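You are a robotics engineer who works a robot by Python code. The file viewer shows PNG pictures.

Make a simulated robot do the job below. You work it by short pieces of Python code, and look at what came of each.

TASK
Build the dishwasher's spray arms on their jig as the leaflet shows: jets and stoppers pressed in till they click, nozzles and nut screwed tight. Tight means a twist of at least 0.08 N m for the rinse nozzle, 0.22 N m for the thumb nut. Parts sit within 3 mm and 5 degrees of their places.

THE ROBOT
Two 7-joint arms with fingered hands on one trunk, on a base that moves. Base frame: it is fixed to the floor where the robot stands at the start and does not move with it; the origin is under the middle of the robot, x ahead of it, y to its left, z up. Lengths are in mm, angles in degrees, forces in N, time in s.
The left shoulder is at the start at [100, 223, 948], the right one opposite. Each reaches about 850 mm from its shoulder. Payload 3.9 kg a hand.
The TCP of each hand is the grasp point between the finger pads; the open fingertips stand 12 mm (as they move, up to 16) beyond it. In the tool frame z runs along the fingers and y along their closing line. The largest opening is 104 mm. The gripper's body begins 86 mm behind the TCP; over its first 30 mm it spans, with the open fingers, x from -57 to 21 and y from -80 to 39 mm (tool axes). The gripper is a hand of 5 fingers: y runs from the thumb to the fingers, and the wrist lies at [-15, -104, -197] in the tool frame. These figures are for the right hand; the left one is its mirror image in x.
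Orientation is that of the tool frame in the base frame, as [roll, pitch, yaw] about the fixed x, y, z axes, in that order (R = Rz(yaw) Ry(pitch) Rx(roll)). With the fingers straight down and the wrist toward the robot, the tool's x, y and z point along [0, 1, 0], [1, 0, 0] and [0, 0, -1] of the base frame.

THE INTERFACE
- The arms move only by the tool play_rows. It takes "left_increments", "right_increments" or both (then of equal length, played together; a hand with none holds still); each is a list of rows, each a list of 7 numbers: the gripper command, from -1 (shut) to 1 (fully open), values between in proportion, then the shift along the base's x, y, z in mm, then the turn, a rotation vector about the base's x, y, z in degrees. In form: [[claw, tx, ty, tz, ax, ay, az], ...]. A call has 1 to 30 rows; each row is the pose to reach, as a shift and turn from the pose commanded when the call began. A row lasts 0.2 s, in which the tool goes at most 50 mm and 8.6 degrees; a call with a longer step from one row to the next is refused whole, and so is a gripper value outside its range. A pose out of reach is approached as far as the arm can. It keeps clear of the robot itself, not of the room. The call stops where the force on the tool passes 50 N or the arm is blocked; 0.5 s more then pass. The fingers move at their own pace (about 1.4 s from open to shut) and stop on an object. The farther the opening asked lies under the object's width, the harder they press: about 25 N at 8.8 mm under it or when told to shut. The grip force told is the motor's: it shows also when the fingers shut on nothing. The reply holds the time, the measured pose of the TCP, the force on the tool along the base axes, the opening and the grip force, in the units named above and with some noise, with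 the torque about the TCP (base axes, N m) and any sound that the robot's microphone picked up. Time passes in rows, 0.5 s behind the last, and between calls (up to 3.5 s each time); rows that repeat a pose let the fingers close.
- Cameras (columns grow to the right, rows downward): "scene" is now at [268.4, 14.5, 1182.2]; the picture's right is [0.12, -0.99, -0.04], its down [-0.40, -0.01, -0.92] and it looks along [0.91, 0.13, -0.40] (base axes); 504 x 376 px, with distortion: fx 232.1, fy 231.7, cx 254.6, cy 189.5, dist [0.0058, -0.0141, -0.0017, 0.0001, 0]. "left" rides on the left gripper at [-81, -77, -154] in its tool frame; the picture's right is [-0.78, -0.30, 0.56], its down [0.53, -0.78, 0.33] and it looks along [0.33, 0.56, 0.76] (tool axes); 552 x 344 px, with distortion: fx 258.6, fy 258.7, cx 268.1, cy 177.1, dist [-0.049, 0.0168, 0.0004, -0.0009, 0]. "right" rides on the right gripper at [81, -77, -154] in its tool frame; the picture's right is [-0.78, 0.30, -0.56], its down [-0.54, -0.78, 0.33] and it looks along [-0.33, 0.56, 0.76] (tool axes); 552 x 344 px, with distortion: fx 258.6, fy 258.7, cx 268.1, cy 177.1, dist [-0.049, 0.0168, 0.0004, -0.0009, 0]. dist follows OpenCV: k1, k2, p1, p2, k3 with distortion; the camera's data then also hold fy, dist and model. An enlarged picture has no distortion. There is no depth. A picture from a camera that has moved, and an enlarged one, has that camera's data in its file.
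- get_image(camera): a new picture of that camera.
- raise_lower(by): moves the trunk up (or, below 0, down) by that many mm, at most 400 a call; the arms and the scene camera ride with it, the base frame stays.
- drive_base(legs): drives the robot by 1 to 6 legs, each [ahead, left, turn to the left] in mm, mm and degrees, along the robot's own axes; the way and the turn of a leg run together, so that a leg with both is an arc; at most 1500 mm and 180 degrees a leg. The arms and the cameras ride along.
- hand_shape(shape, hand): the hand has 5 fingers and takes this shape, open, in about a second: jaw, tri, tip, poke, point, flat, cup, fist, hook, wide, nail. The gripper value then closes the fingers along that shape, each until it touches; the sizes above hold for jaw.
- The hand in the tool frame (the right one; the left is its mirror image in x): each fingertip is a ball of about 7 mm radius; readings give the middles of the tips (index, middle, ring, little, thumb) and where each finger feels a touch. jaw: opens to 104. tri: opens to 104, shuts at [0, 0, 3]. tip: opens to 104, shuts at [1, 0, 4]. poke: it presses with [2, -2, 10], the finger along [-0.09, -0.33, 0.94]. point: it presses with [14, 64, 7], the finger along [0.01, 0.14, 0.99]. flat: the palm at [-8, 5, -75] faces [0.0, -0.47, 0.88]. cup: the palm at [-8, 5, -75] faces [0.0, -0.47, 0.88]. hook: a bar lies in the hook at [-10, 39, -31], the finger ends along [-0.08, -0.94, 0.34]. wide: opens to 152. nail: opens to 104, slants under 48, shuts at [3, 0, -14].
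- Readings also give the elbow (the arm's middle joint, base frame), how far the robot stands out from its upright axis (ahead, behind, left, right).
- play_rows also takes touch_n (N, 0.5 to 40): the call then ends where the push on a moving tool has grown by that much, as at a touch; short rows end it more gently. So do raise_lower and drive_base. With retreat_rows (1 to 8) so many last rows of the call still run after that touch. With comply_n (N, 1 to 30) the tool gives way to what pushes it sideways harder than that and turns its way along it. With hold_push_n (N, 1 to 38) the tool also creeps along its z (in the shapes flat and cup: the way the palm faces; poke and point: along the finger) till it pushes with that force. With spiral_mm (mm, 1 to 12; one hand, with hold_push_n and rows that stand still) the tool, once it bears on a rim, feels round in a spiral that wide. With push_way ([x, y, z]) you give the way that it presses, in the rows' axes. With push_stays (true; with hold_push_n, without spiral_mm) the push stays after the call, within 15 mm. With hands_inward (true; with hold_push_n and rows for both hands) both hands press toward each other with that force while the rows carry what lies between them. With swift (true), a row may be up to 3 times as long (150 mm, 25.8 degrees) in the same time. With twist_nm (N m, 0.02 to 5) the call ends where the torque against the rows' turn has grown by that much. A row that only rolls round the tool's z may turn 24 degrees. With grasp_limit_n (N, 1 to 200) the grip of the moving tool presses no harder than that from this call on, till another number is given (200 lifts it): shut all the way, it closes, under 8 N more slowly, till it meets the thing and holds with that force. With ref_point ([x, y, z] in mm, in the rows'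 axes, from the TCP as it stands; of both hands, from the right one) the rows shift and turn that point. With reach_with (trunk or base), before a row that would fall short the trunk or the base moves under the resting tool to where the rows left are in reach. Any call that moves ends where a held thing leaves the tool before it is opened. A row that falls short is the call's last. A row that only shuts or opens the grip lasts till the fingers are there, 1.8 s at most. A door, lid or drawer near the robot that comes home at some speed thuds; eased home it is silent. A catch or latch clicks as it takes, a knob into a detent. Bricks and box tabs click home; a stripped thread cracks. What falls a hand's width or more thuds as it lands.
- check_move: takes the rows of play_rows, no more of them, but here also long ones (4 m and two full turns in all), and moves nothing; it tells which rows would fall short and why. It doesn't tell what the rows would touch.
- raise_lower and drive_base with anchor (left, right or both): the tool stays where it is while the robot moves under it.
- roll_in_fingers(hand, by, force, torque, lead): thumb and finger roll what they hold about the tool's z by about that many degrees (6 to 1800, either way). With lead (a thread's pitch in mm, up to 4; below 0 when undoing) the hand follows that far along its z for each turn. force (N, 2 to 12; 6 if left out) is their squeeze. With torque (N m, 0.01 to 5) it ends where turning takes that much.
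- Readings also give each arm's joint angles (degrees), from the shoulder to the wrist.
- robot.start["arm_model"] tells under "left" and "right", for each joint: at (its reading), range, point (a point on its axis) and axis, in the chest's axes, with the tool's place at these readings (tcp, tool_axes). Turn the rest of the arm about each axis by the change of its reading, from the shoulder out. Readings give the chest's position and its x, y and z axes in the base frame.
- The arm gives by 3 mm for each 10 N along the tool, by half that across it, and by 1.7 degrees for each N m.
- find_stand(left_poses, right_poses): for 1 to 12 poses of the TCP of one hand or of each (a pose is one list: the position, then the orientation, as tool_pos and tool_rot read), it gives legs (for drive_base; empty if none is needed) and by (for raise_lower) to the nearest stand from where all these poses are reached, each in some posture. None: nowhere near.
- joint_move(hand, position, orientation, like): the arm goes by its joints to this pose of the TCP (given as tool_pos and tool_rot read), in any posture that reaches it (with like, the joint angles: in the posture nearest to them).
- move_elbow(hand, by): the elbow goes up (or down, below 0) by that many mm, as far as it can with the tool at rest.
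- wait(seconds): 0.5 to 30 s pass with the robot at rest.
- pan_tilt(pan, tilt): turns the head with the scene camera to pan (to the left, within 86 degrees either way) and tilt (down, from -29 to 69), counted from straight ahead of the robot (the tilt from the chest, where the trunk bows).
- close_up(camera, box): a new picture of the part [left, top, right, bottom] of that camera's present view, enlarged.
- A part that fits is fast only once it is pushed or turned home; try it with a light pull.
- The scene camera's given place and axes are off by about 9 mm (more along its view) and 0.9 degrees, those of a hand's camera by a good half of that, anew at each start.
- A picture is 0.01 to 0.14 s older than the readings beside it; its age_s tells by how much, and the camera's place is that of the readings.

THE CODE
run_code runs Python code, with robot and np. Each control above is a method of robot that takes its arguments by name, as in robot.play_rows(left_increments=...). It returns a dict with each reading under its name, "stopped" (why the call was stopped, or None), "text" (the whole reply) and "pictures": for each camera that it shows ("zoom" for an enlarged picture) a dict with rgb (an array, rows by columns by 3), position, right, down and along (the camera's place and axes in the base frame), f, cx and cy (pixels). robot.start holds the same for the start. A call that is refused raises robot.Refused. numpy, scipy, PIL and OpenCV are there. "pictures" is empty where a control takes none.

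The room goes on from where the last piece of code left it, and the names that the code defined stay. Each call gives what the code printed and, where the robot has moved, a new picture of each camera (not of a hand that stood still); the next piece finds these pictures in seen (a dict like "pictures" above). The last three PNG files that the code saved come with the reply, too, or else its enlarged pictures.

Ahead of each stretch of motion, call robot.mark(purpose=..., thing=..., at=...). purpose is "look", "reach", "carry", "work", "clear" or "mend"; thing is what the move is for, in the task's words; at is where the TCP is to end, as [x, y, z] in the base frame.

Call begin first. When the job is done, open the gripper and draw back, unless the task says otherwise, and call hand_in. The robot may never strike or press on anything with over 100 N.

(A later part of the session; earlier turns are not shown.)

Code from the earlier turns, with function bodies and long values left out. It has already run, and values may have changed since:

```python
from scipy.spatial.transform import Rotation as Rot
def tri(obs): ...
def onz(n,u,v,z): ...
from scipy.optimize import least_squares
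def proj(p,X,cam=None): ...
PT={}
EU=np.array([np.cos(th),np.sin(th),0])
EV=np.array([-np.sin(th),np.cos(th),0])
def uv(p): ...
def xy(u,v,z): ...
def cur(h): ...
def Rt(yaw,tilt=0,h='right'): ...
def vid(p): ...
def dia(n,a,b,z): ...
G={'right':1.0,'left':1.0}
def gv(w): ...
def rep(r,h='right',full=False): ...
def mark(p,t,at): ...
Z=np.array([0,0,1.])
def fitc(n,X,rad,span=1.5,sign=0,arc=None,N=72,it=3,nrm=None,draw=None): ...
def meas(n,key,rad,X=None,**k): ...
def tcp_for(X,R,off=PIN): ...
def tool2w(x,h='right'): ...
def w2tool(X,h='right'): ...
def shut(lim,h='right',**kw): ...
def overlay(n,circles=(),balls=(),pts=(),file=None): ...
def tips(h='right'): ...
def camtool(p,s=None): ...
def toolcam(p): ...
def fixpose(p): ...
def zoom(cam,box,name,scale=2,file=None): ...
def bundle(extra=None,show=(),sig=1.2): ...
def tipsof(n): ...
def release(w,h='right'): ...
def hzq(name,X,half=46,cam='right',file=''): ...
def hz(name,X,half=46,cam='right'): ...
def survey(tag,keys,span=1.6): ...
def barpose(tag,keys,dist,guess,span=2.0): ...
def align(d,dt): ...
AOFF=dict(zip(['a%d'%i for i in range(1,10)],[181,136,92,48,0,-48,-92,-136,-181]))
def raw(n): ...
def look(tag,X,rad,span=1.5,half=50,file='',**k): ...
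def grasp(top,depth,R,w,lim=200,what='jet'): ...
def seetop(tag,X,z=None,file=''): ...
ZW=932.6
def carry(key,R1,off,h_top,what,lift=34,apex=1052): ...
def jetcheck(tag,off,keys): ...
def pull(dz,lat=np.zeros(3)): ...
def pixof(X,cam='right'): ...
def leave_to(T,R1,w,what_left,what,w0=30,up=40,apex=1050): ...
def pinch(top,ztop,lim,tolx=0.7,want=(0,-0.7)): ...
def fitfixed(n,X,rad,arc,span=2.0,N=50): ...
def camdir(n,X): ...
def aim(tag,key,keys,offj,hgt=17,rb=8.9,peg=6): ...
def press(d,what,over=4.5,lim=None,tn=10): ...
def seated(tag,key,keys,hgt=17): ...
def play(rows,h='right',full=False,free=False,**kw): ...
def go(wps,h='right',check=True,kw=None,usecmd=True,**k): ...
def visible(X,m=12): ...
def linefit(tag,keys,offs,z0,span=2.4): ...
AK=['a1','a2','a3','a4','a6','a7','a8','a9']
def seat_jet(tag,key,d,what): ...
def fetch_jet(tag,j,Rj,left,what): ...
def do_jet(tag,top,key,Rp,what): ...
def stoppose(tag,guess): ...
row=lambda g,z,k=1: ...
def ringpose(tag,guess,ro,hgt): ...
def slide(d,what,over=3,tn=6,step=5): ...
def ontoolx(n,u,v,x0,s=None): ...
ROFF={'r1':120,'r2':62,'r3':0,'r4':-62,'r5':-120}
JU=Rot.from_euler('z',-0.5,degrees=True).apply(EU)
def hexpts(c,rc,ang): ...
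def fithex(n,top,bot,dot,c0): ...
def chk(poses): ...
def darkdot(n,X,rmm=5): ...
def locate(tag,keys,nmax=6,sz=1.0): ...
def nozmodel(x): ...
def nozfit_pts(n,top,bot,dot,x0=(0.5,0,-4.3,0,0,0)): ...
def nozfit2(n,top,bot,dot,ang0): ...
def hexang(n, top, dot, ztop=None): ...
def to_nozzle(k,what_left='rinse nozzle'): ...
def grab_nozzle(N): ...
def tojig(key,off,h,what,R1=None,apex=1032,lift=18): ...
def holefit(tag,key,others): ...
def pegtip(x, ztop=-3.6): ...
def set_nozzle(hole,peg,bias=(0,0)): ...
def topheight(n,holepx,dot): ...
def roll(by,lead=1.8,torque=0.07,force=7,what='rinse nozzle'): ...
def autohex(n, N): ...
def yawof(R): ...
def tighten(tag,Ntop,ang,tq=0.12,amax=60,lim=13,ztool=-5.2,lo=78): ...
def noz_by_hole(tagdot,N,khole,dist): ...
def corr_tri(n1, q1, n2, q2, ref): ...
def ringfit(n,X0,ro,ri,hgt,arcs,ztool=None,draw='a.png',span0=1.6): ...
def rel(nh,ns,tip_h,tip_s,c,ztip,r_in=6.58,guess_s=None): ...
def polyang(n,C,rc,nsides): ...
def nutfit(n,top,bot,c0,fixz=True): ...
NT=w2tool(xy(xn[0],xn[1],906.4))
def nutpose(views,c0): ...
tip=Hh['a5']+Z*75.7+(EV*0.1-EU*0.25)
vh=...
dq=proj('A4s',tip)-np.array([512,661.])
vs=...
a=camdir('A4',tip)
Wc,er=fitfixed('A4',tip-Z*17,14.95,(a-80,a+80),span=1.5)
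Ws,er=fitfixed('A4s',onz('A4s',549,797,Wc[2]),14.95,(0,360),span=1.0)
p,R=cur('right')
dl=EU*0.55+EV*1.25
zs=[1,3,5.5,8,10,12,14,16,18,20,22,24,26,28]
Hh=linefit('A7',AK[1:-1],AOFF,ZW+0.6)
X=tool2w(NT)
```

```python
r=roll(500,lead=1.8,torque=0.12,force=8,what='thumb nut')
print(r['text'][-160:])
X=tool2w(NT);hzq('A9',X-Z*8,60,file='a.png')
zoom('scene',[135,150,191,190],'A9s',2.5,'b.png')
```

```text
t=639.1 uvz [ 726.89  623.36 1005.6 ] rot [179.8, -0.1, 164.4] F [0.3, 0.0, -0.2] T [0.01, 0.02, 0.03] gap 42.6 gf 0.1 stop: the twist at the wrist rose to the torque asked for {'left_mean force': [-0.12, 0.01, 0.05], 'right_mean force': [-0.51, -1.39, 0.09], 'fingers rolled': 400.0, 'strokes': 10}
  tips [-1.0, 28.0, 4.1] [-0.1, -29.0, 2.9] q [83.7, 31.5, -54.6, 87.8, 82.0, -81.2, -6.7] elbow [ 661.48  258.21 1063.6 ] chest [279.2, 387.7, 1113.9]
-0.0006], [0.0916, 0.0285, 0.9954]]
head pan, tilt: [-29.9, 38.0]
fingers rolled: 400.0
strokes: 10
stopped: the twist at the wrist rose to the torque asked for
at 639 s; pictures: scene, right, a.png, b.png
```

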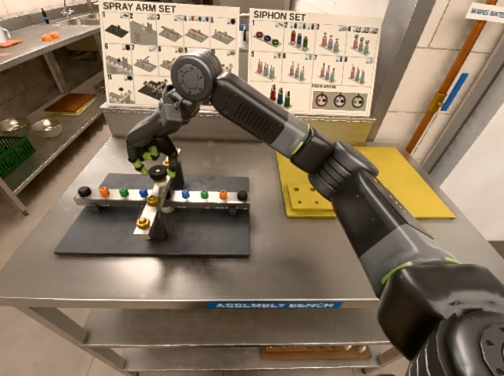

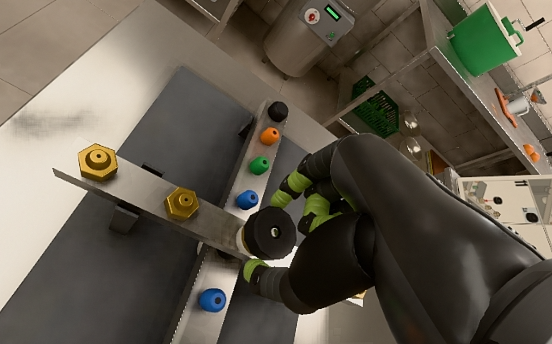

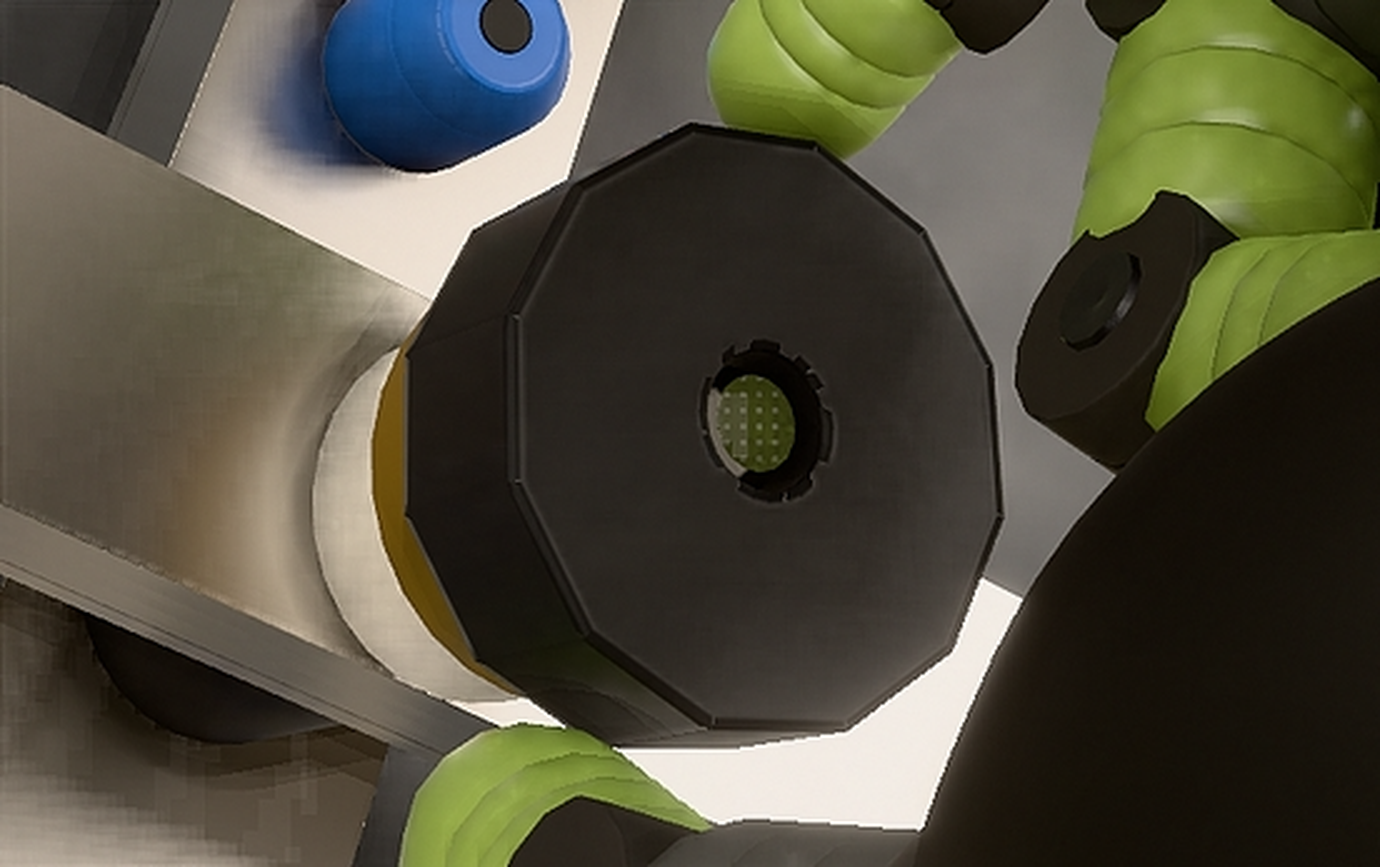

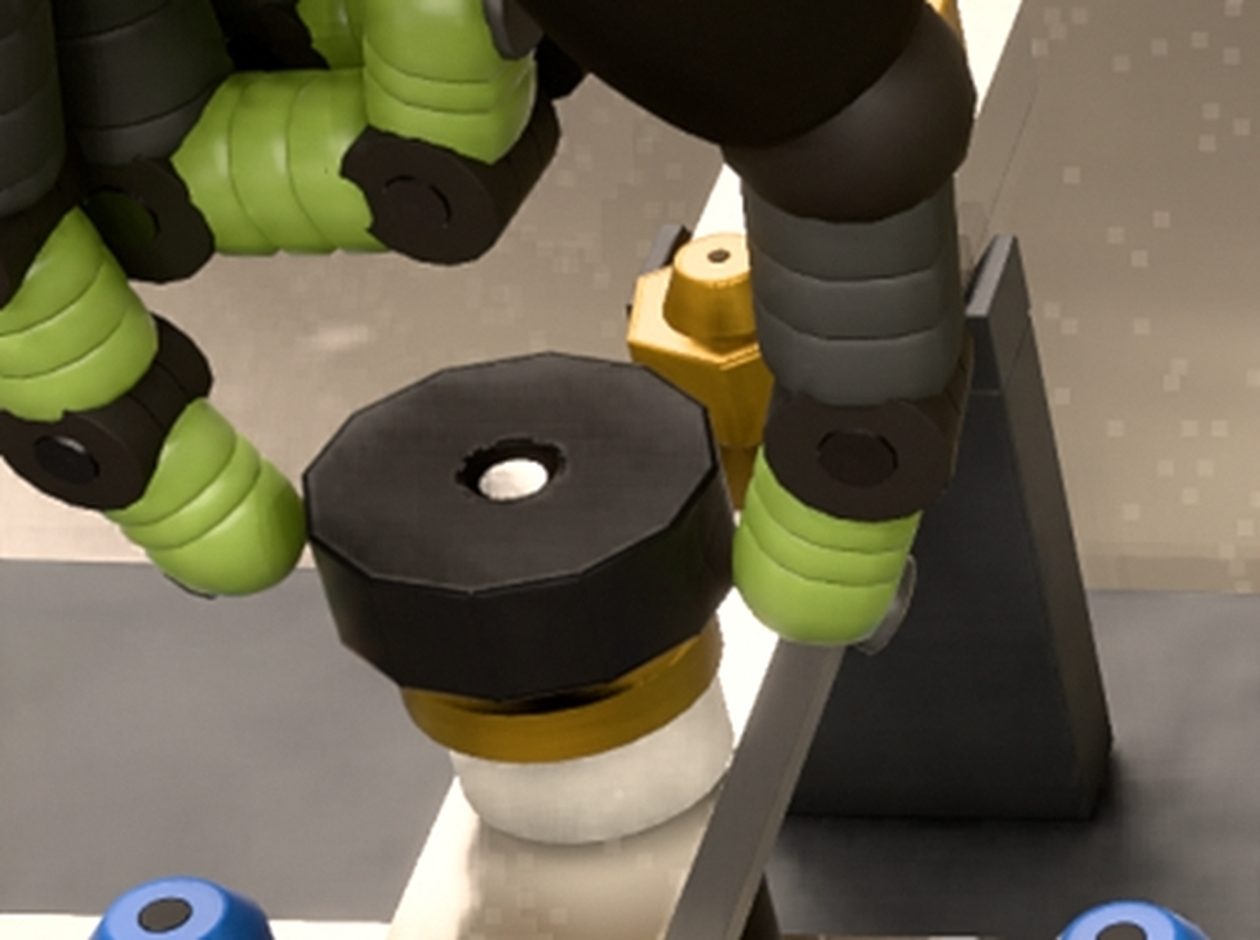

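```python
Hh=linefit('A10',AK[1:-1],AOFF,ZW+0.6);print(uv(Hh['a5']))
vh=('A9',[(692,123),(817,142),(924,231),(993,364),(1004,517),(953,655),(847,731),(711,728),(582,637),(511,483),(510,315),(576,181)],[(471,232),(405,359),(406,517),(476,660)],np.zeros(2),1)
c,e,ang=nutpose([vh],tool2w(NT));print(yawof(cur('right')[1]))
tip=onz('A9',757,423,Hh['a5'][2]+75.7);print(uv(tip),w2tool(tip))
```

```text
line shift [ 1.89 -0.44  0.91] turn -0.01 n 4 res 0.3
[728.19 621.76 934.11]
  top [ 728.98  622.48 1009.36] bottom [728.95 622.41 991.96] tilt [0.1 0.2] ang 4.2 res 3.7 tool [-2.14 -0.72 -3.77]
86.09965093290906
[ 728.11  621.84 1009.81] [-1.31 -1.41 -4.22]
at 639 s; pictures: 1692_zoom.png, 1695_zoom.png, 1698_zoom.png
```

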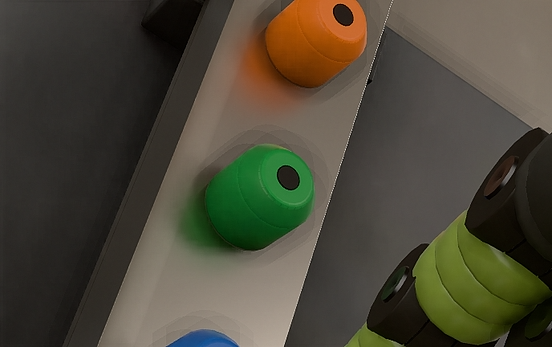

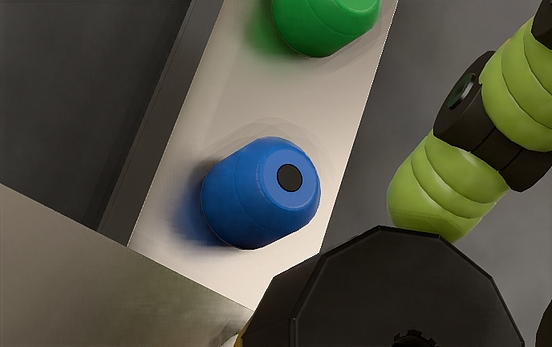

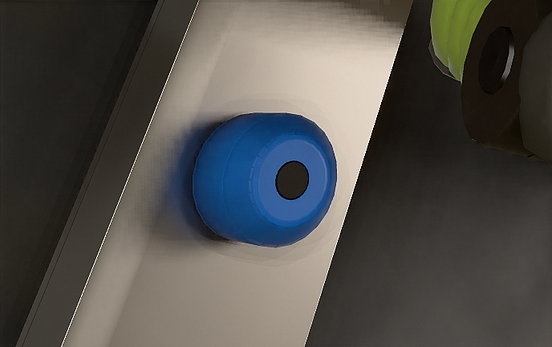

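```python
p,R=cur('right');d=R.apply([-0.8,-0.7,0])*[1,1,0]+Z*0.6;mark('work','thumb nut',p+d)
rows=[[G['right'],*map(float,d*0.6),0,0,-4.0],[G['right'],*map(float,d),0,0,-6.5]]+[[-1,*map(float,d),0,0,-6.5]]*4
r=play(rows,full=True,grasp_limit_n=17)
r=play([[-1,0,0,0,0,0,-float(a)] for a in np.arange(2,61,2.0)],full=True,twist_nm=0.30)
X=tool2w(NT);hzq('A11',X-Z*8,60,file='a.png')
zoom('scene',[135,150,191,190],'A11s',2.5,'b.png')
```

```text
meas-cmd [-0.46  1.32 -0.7 ]
t=641.9 uvz [ 727.18  623.93 1005.5 ] rot [180.0, -0.1, 157.6] F [0.5, 1.5, 0.2] T [-0.04, 0.01, 0.07] gap 32.6 gf 17.7 stop: None {'left_mean force': [0.13, 0.05, 0.13], 'right_mean force': [0.59, 0.77, -0.01], 'right_touch': [[-0.5, 18.1, 4.0], None, None, None, [0.1, -17.6, 2.9]], "right joints allow a turn about the tool's z of": [170.0, -90.0]}
  tips [0.2, 22.8, 3.2] [-0.3, -22.8, 2.7] q [83.9, 32.1, -55.3, 90.4, 78.1, -81.1, 1.6] elbow [ 659.45  254.72 1064.  ] chest [279.4, 388.0, 1113.9]
  meas-cmd [0. 0. 0.]
t=644.5 uvz [ 725.67  623.82 1006.  ] rot [179.8, -0.2, 144.6] F [-0.4, 2.8, 0.6] T [0.04, -0.01, 0.35] gap 31.4 gf 17.7 stop: stopped in row 8 (right hand): the torque grew by the amount asked; the commanded pose is now the measured one {'right_touch': [[-0.2, 17.4, 4.0], None, None, None, [-2.4, -19.0, 1.8]], "right joints allow a turn about the tool's z of": [160.0, -100.0], 'stopped in row 8 (right hand)': 'the torque grew by the amount asked; the commanded pose is now the measured one'}
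  tips [1.3, 22.0, 4.3] [-2.9, -23.9, 1.5] q [84.1, 32.5, -56.7, 95.1, 70.0, -82.2, 18.0] elbow [ 661.79  253.77 1065.5 ] chest [279.1, 388.1, 1114.0]
at 645 s; pictures: scene, right, a.png, b.png
```

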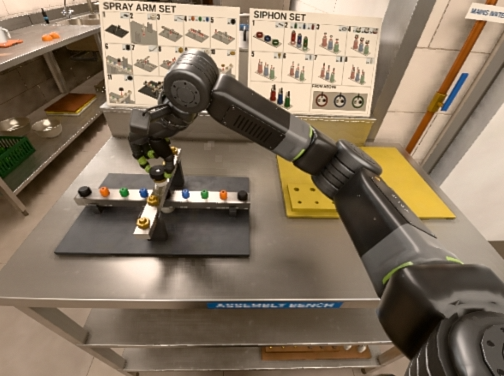

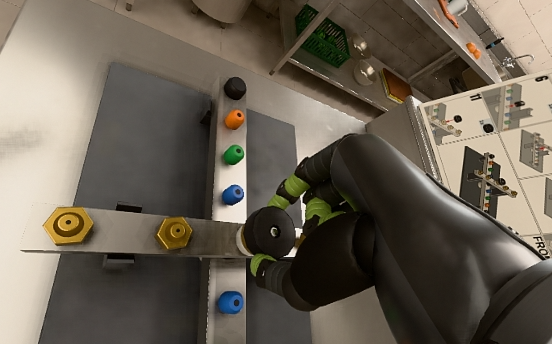

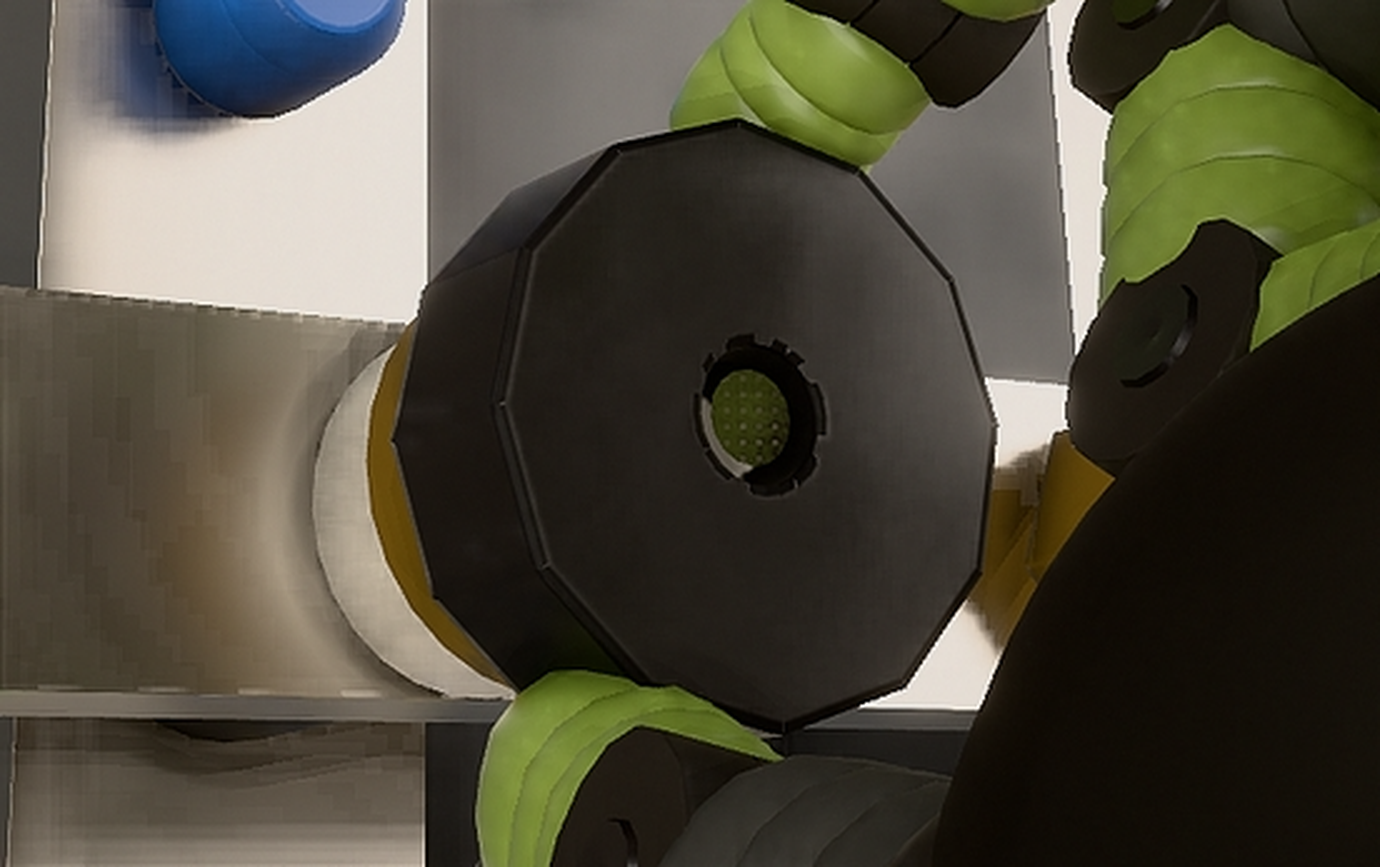

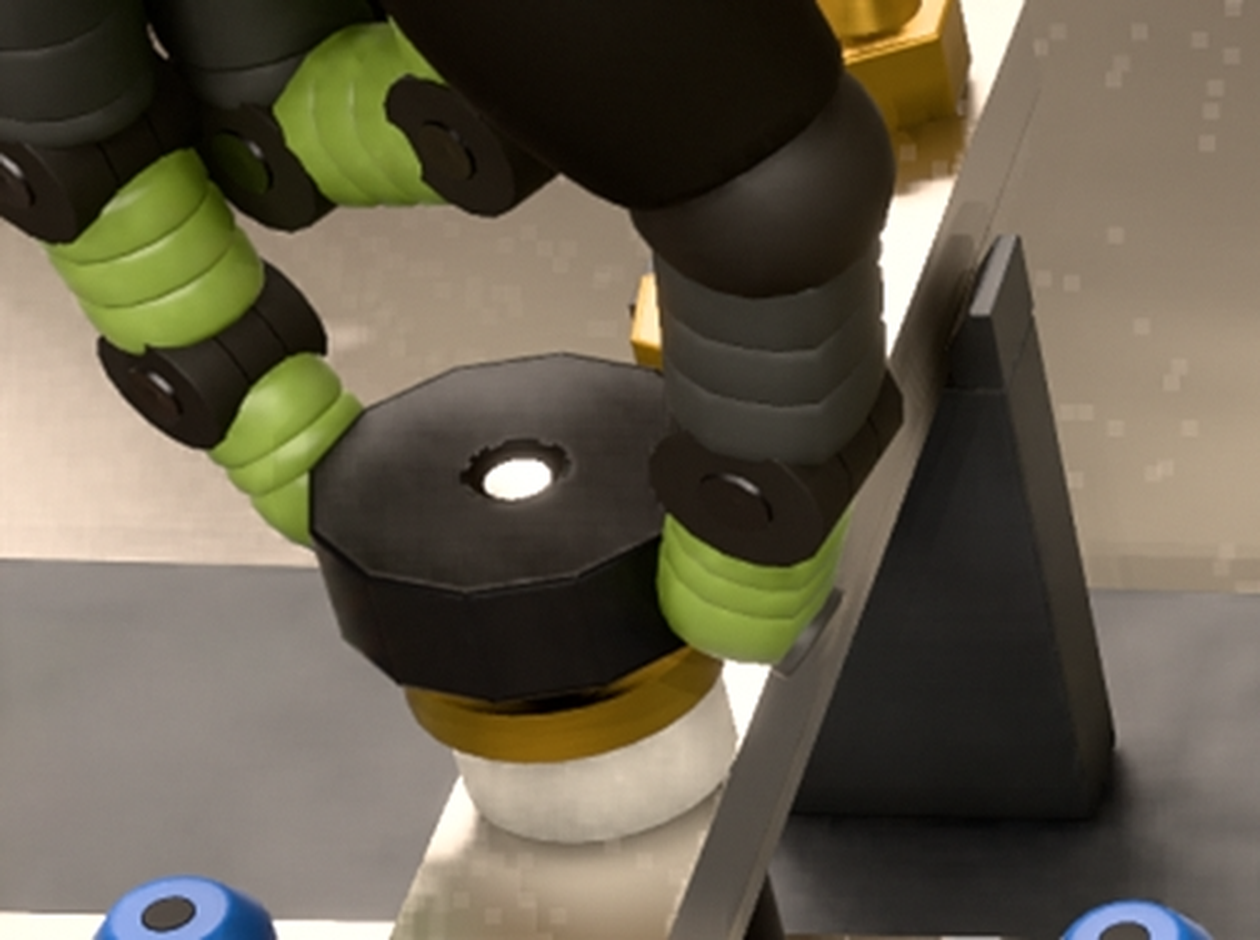

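```python
p,R=cur('right');R1=Rt(50);T=xy(690,440,1090)
mark('clear','thumb nut',T);release(50)
r=go([(p*[1,1,0]+Z*1075,R,35),(T,R1)],g=1.0,gspan=(0.3,0.9),hold=1,acc=13)
zoom('scene',[50,135,255,265],'F1',2.5,'a.png')
zoom('scene',[125,140,205,245],'F2',2.5,'b.png')
zoom('left',[360,0,552,130],'F3',2.5,'c.png')
```

```text
meas-cmd [-0.14 -0.33  0.1 ]
t=646.1 uvz [ 725.54  623.48 1006.1 ] rot [179.9, -0.2, 144.1] F [0.0, 0.1, -0.6] T [0.01, -0.02, 0.0] gap 50.0 gf 0.1 stop: None {'left_mean force': [-0.07, 0.22, 0.18], 'right_mean force': [-0.02, 0.73, 0.18], "right joints allow a turn about the tool's z of": [160.0, -100.0]}
  meas-cmd [ 0.43 -0.56  0.2 ]
t=649.2 uvz [ 690.43  439.44 1090.2 ] rot [-180.0, -0.1, 128.4] F [0.3, 0.1, 0.5] T [0.03, 0.01, 0.02] gap 97.3 gf 0.1 stop: None {"right joints allow a turn about the tool's z of": [160.0, -180.0]}
  tips [0.9, 58.7, 2.4] [-0.1, -58.5, 1.3] q [88.6, 58.1, -44.1, 118.0, 83.6, -97.1, 33.4] elbow [ 629.21  107.33 1102.9 ] chest [280.6, 386.9, 1113.7]
at 650 s; pictures: scene, right, a.png, b.png, c.png
```

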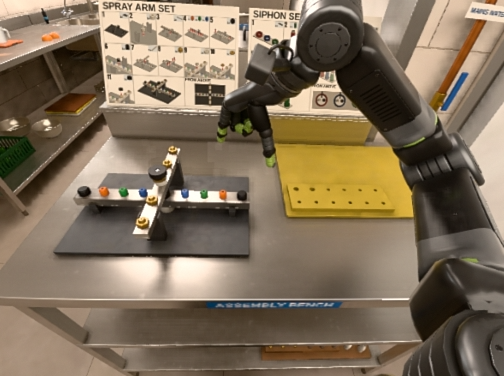

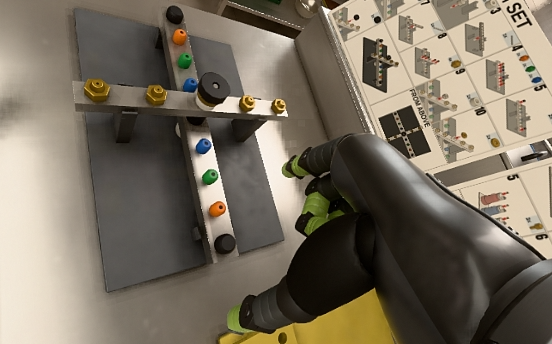

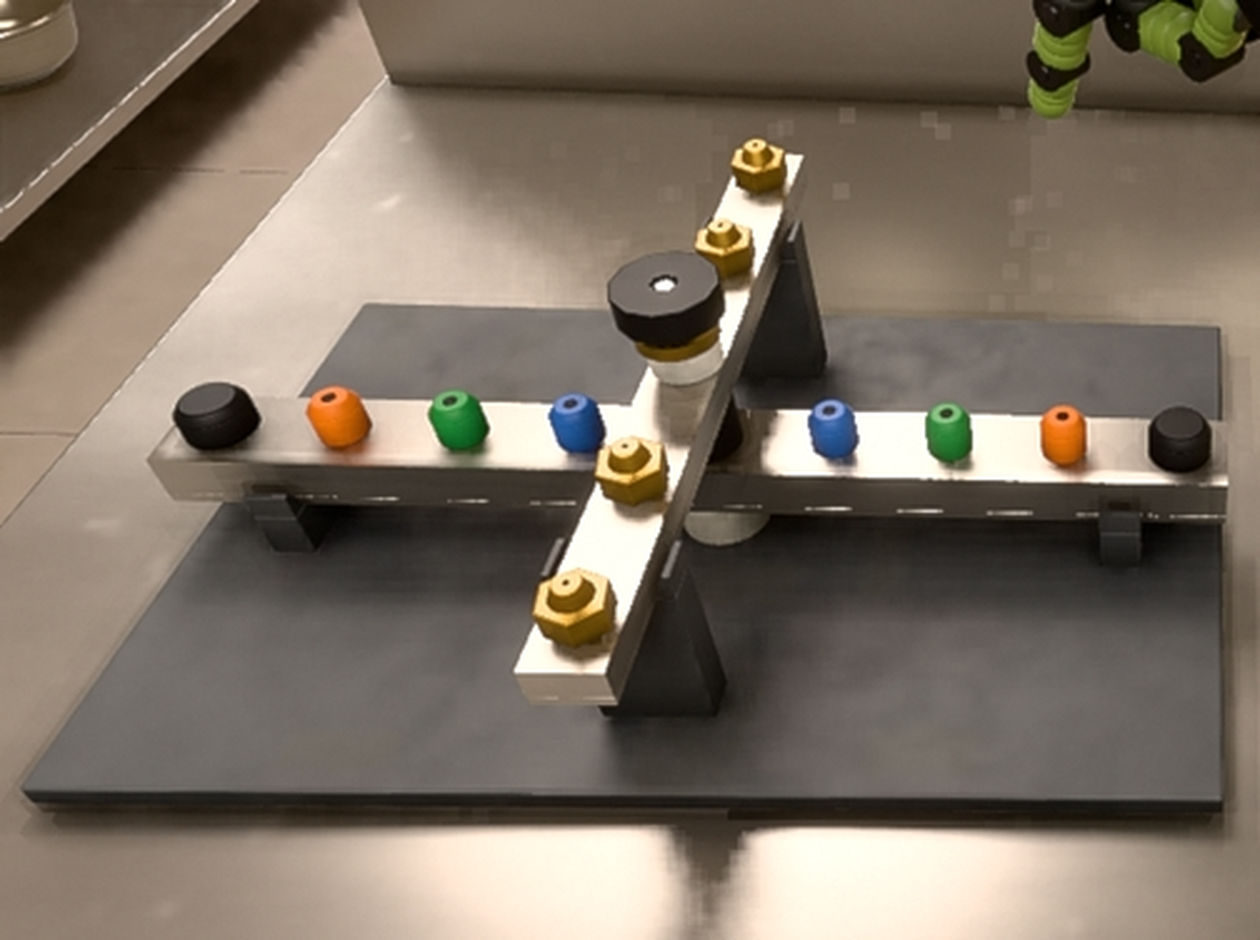

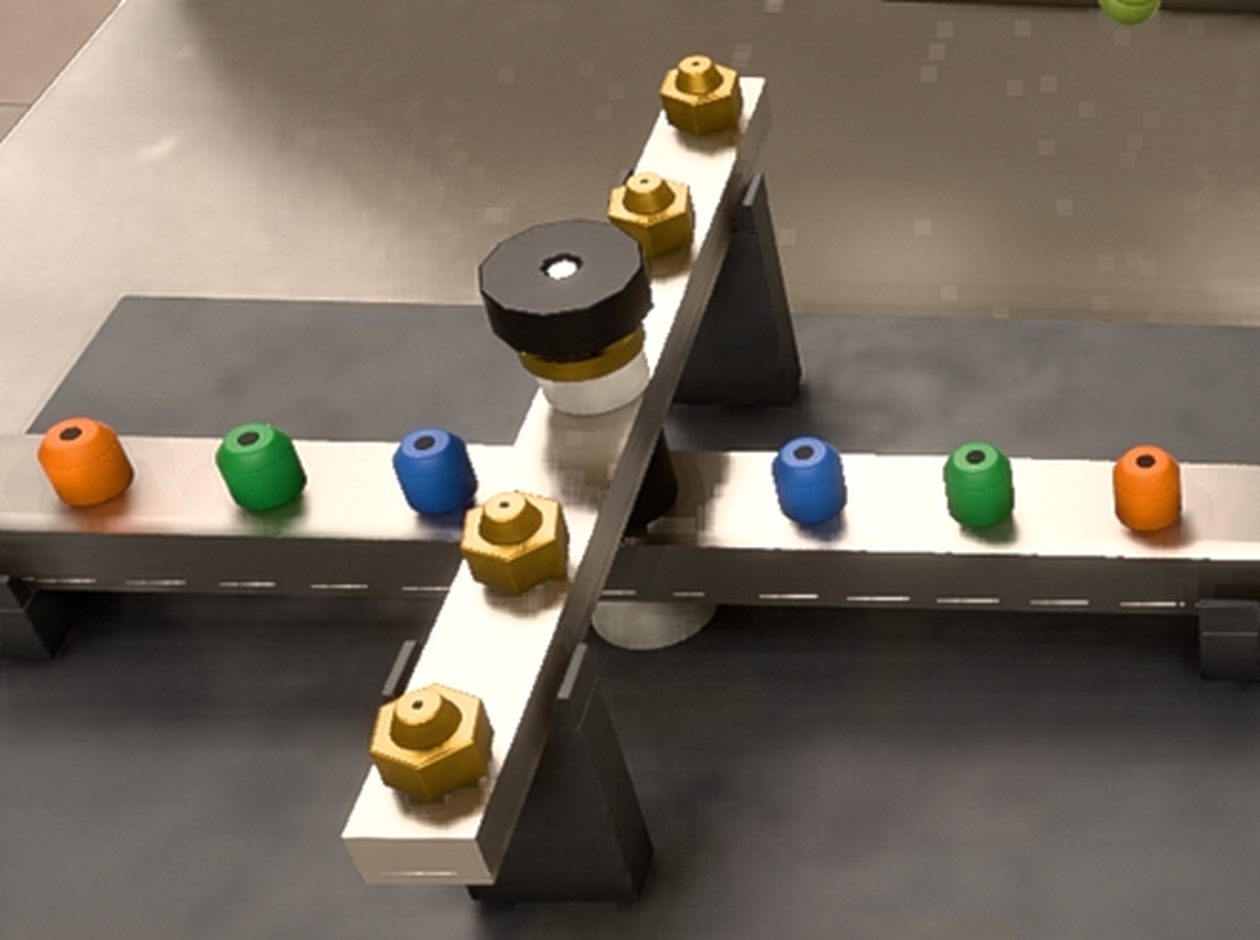

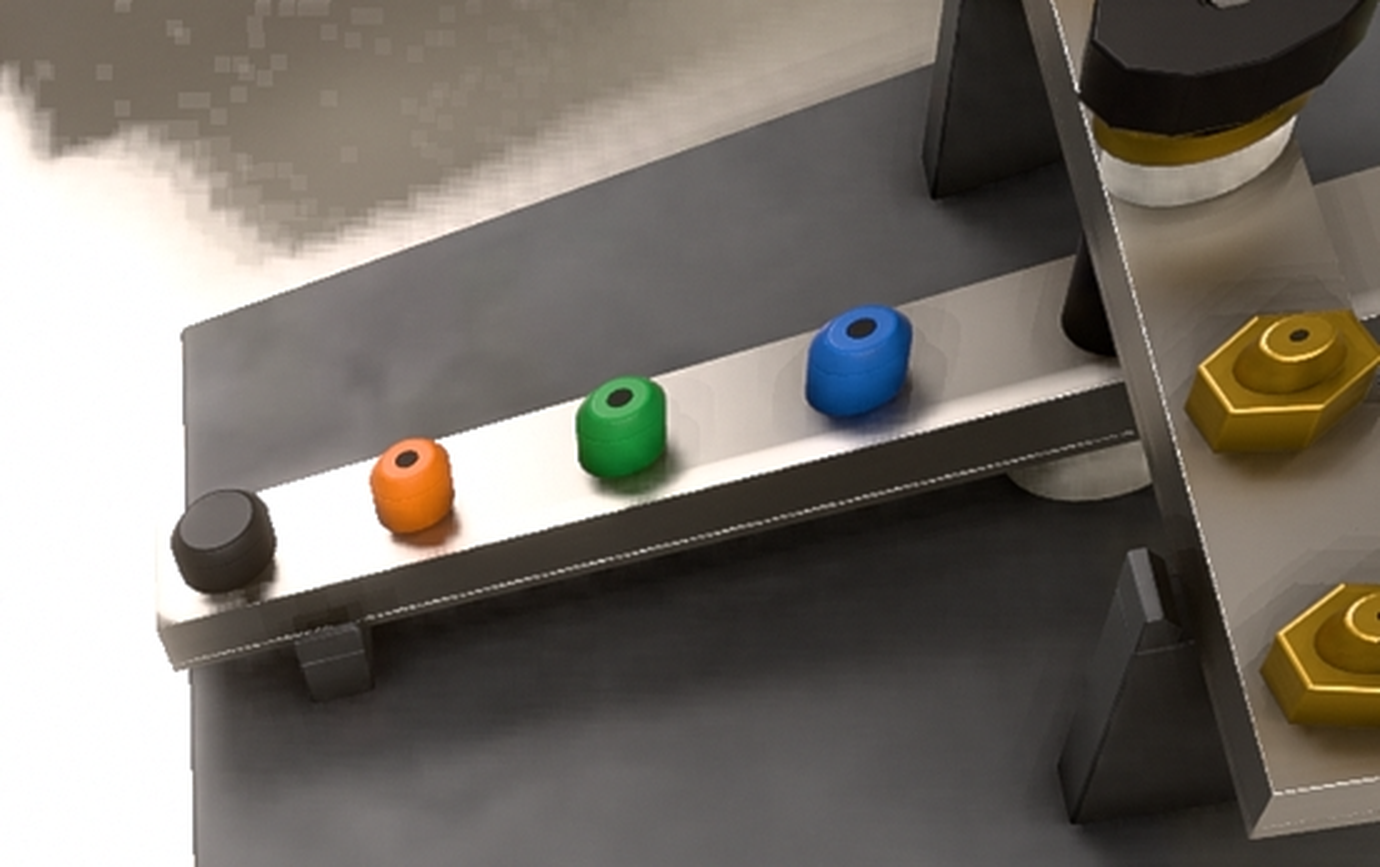

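```python
Hh=linefit('G1',AK[1:-1],AOFF,ZW+0.6);dz=Hh['a5'][2]-(ZW+0.6)
d=Hh['a1']-Hh['a9'];du=uv(d+xy(0,0,0));print('wash arm heading',round(np.degrees(np.arctan2(du[1],du[0])),2),'centre',uv(Hh['a5']))
hzq('G2',xy(726.5,622,1005),46,file='a.png')
Q={}
for k in ['r1','r2','r4','r5']:
    X=PT[k]+Z*(17.2+dz);hzq('G'+k,X,46);raw('G'+k)
    try:
        Y=onz('G'+k,*darkdot('G'+k,X),X[2]);Q[k]=Y;print(k,'off place',uv(Y-(Hh['a5']*[1,1,0]+Z*X[2]-JU*ROFF[k])+xy(0,0,0))[:2],'hex',autohex('G'+k,Y))
    except Exception as ex:print(k,'fail')
d=Q['r5']-Q['r1'];du=uv(d+xy(0,0,0));print('rinse arm heading',round(np.degrees(np.arctan2(du[1],du[0])),2))
zoom('right',[60,0,320,290],'G3',2.5,'b.png')
zoom('scene',[100,60,245,114],'G4',2.5,'c.png')
```

```text
line shift [ 0.14 -0.26  0.9 ] turn -0.07 n 6 res 0.7
wash arm heading 89.25 centre [726.44 621.94 934.1 ]
r1 off place [-0.33 -0.86] hex 8.5
r2 off place [-0.4  -0.69] hex 11.5
r4 off place [-0.66 -0.27] hex 8.0
r5 off place [-0.69  0.02] hex 2.5
rinse arm heading -0.29
at 659 s; pictures: a.png, b.png, c.png
```

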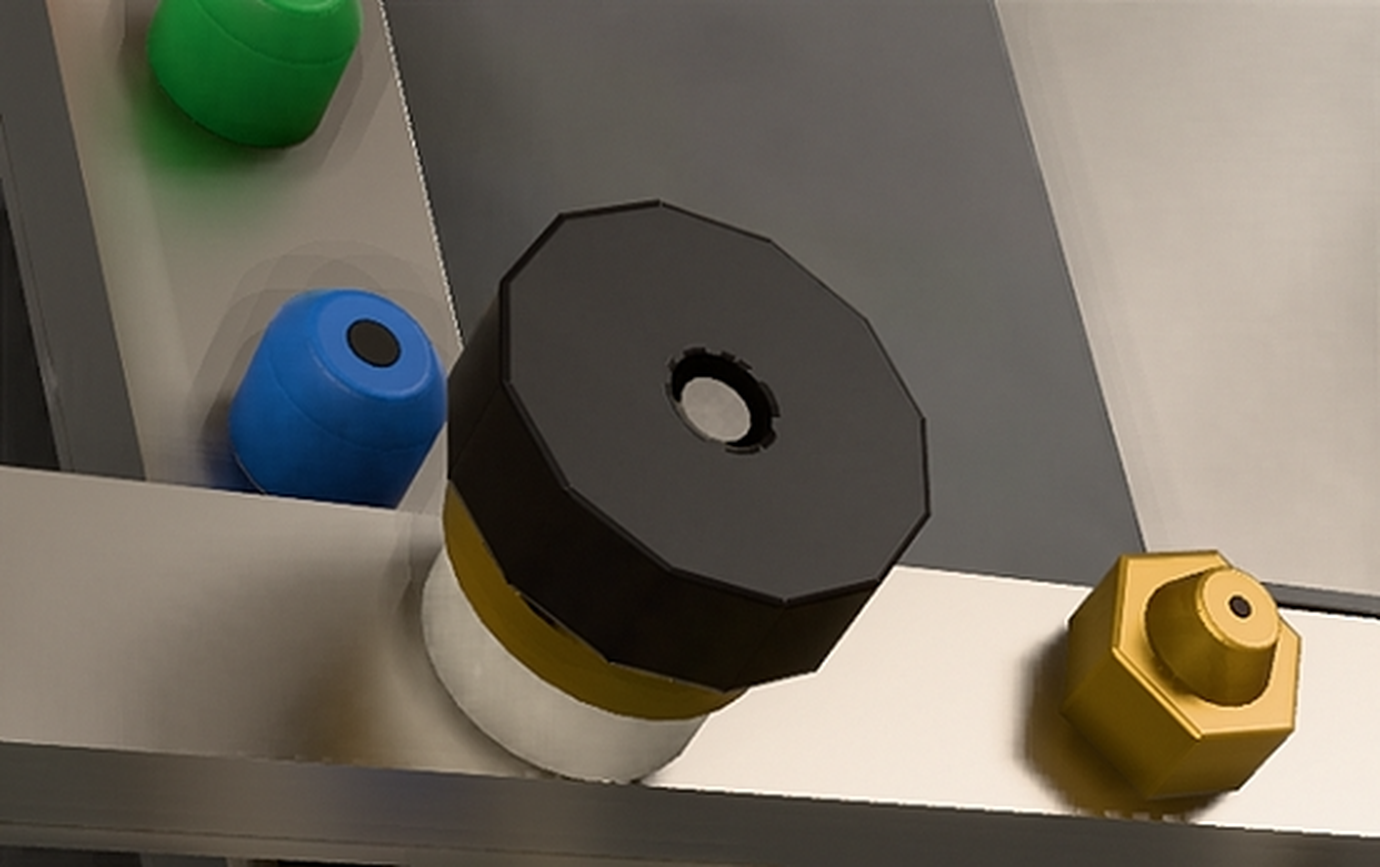

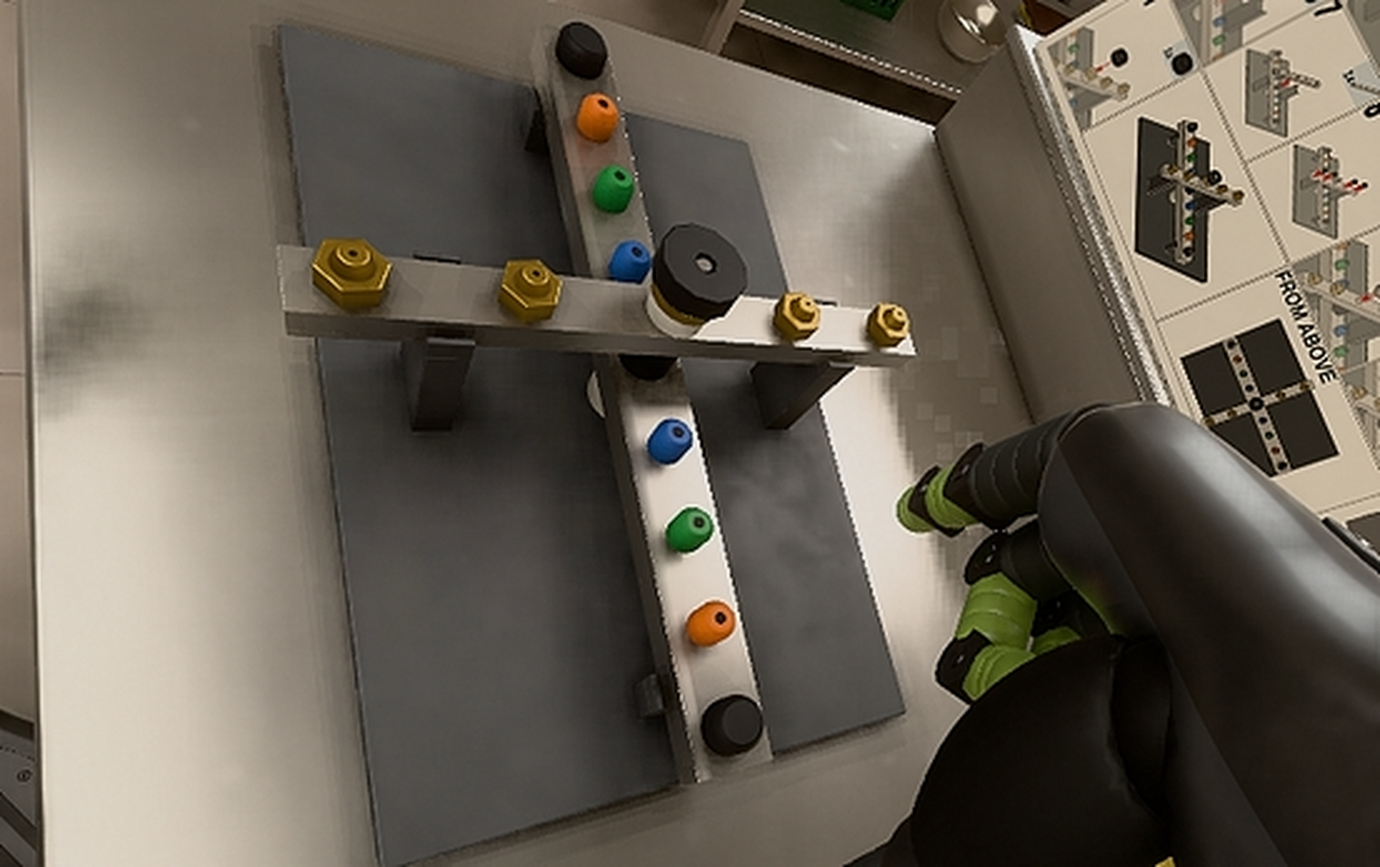

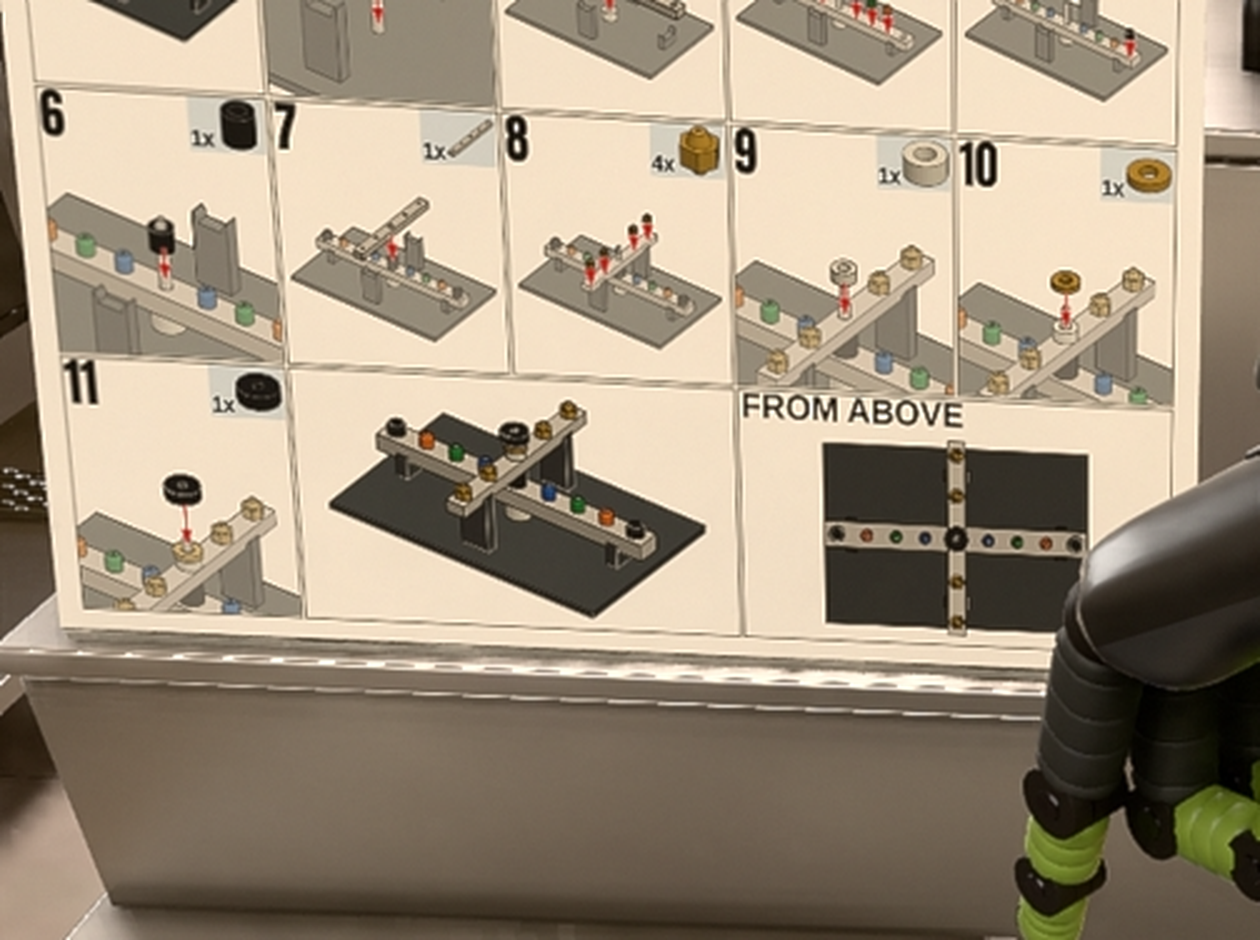

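Request:
hand_in()

```text
Handed in.
```

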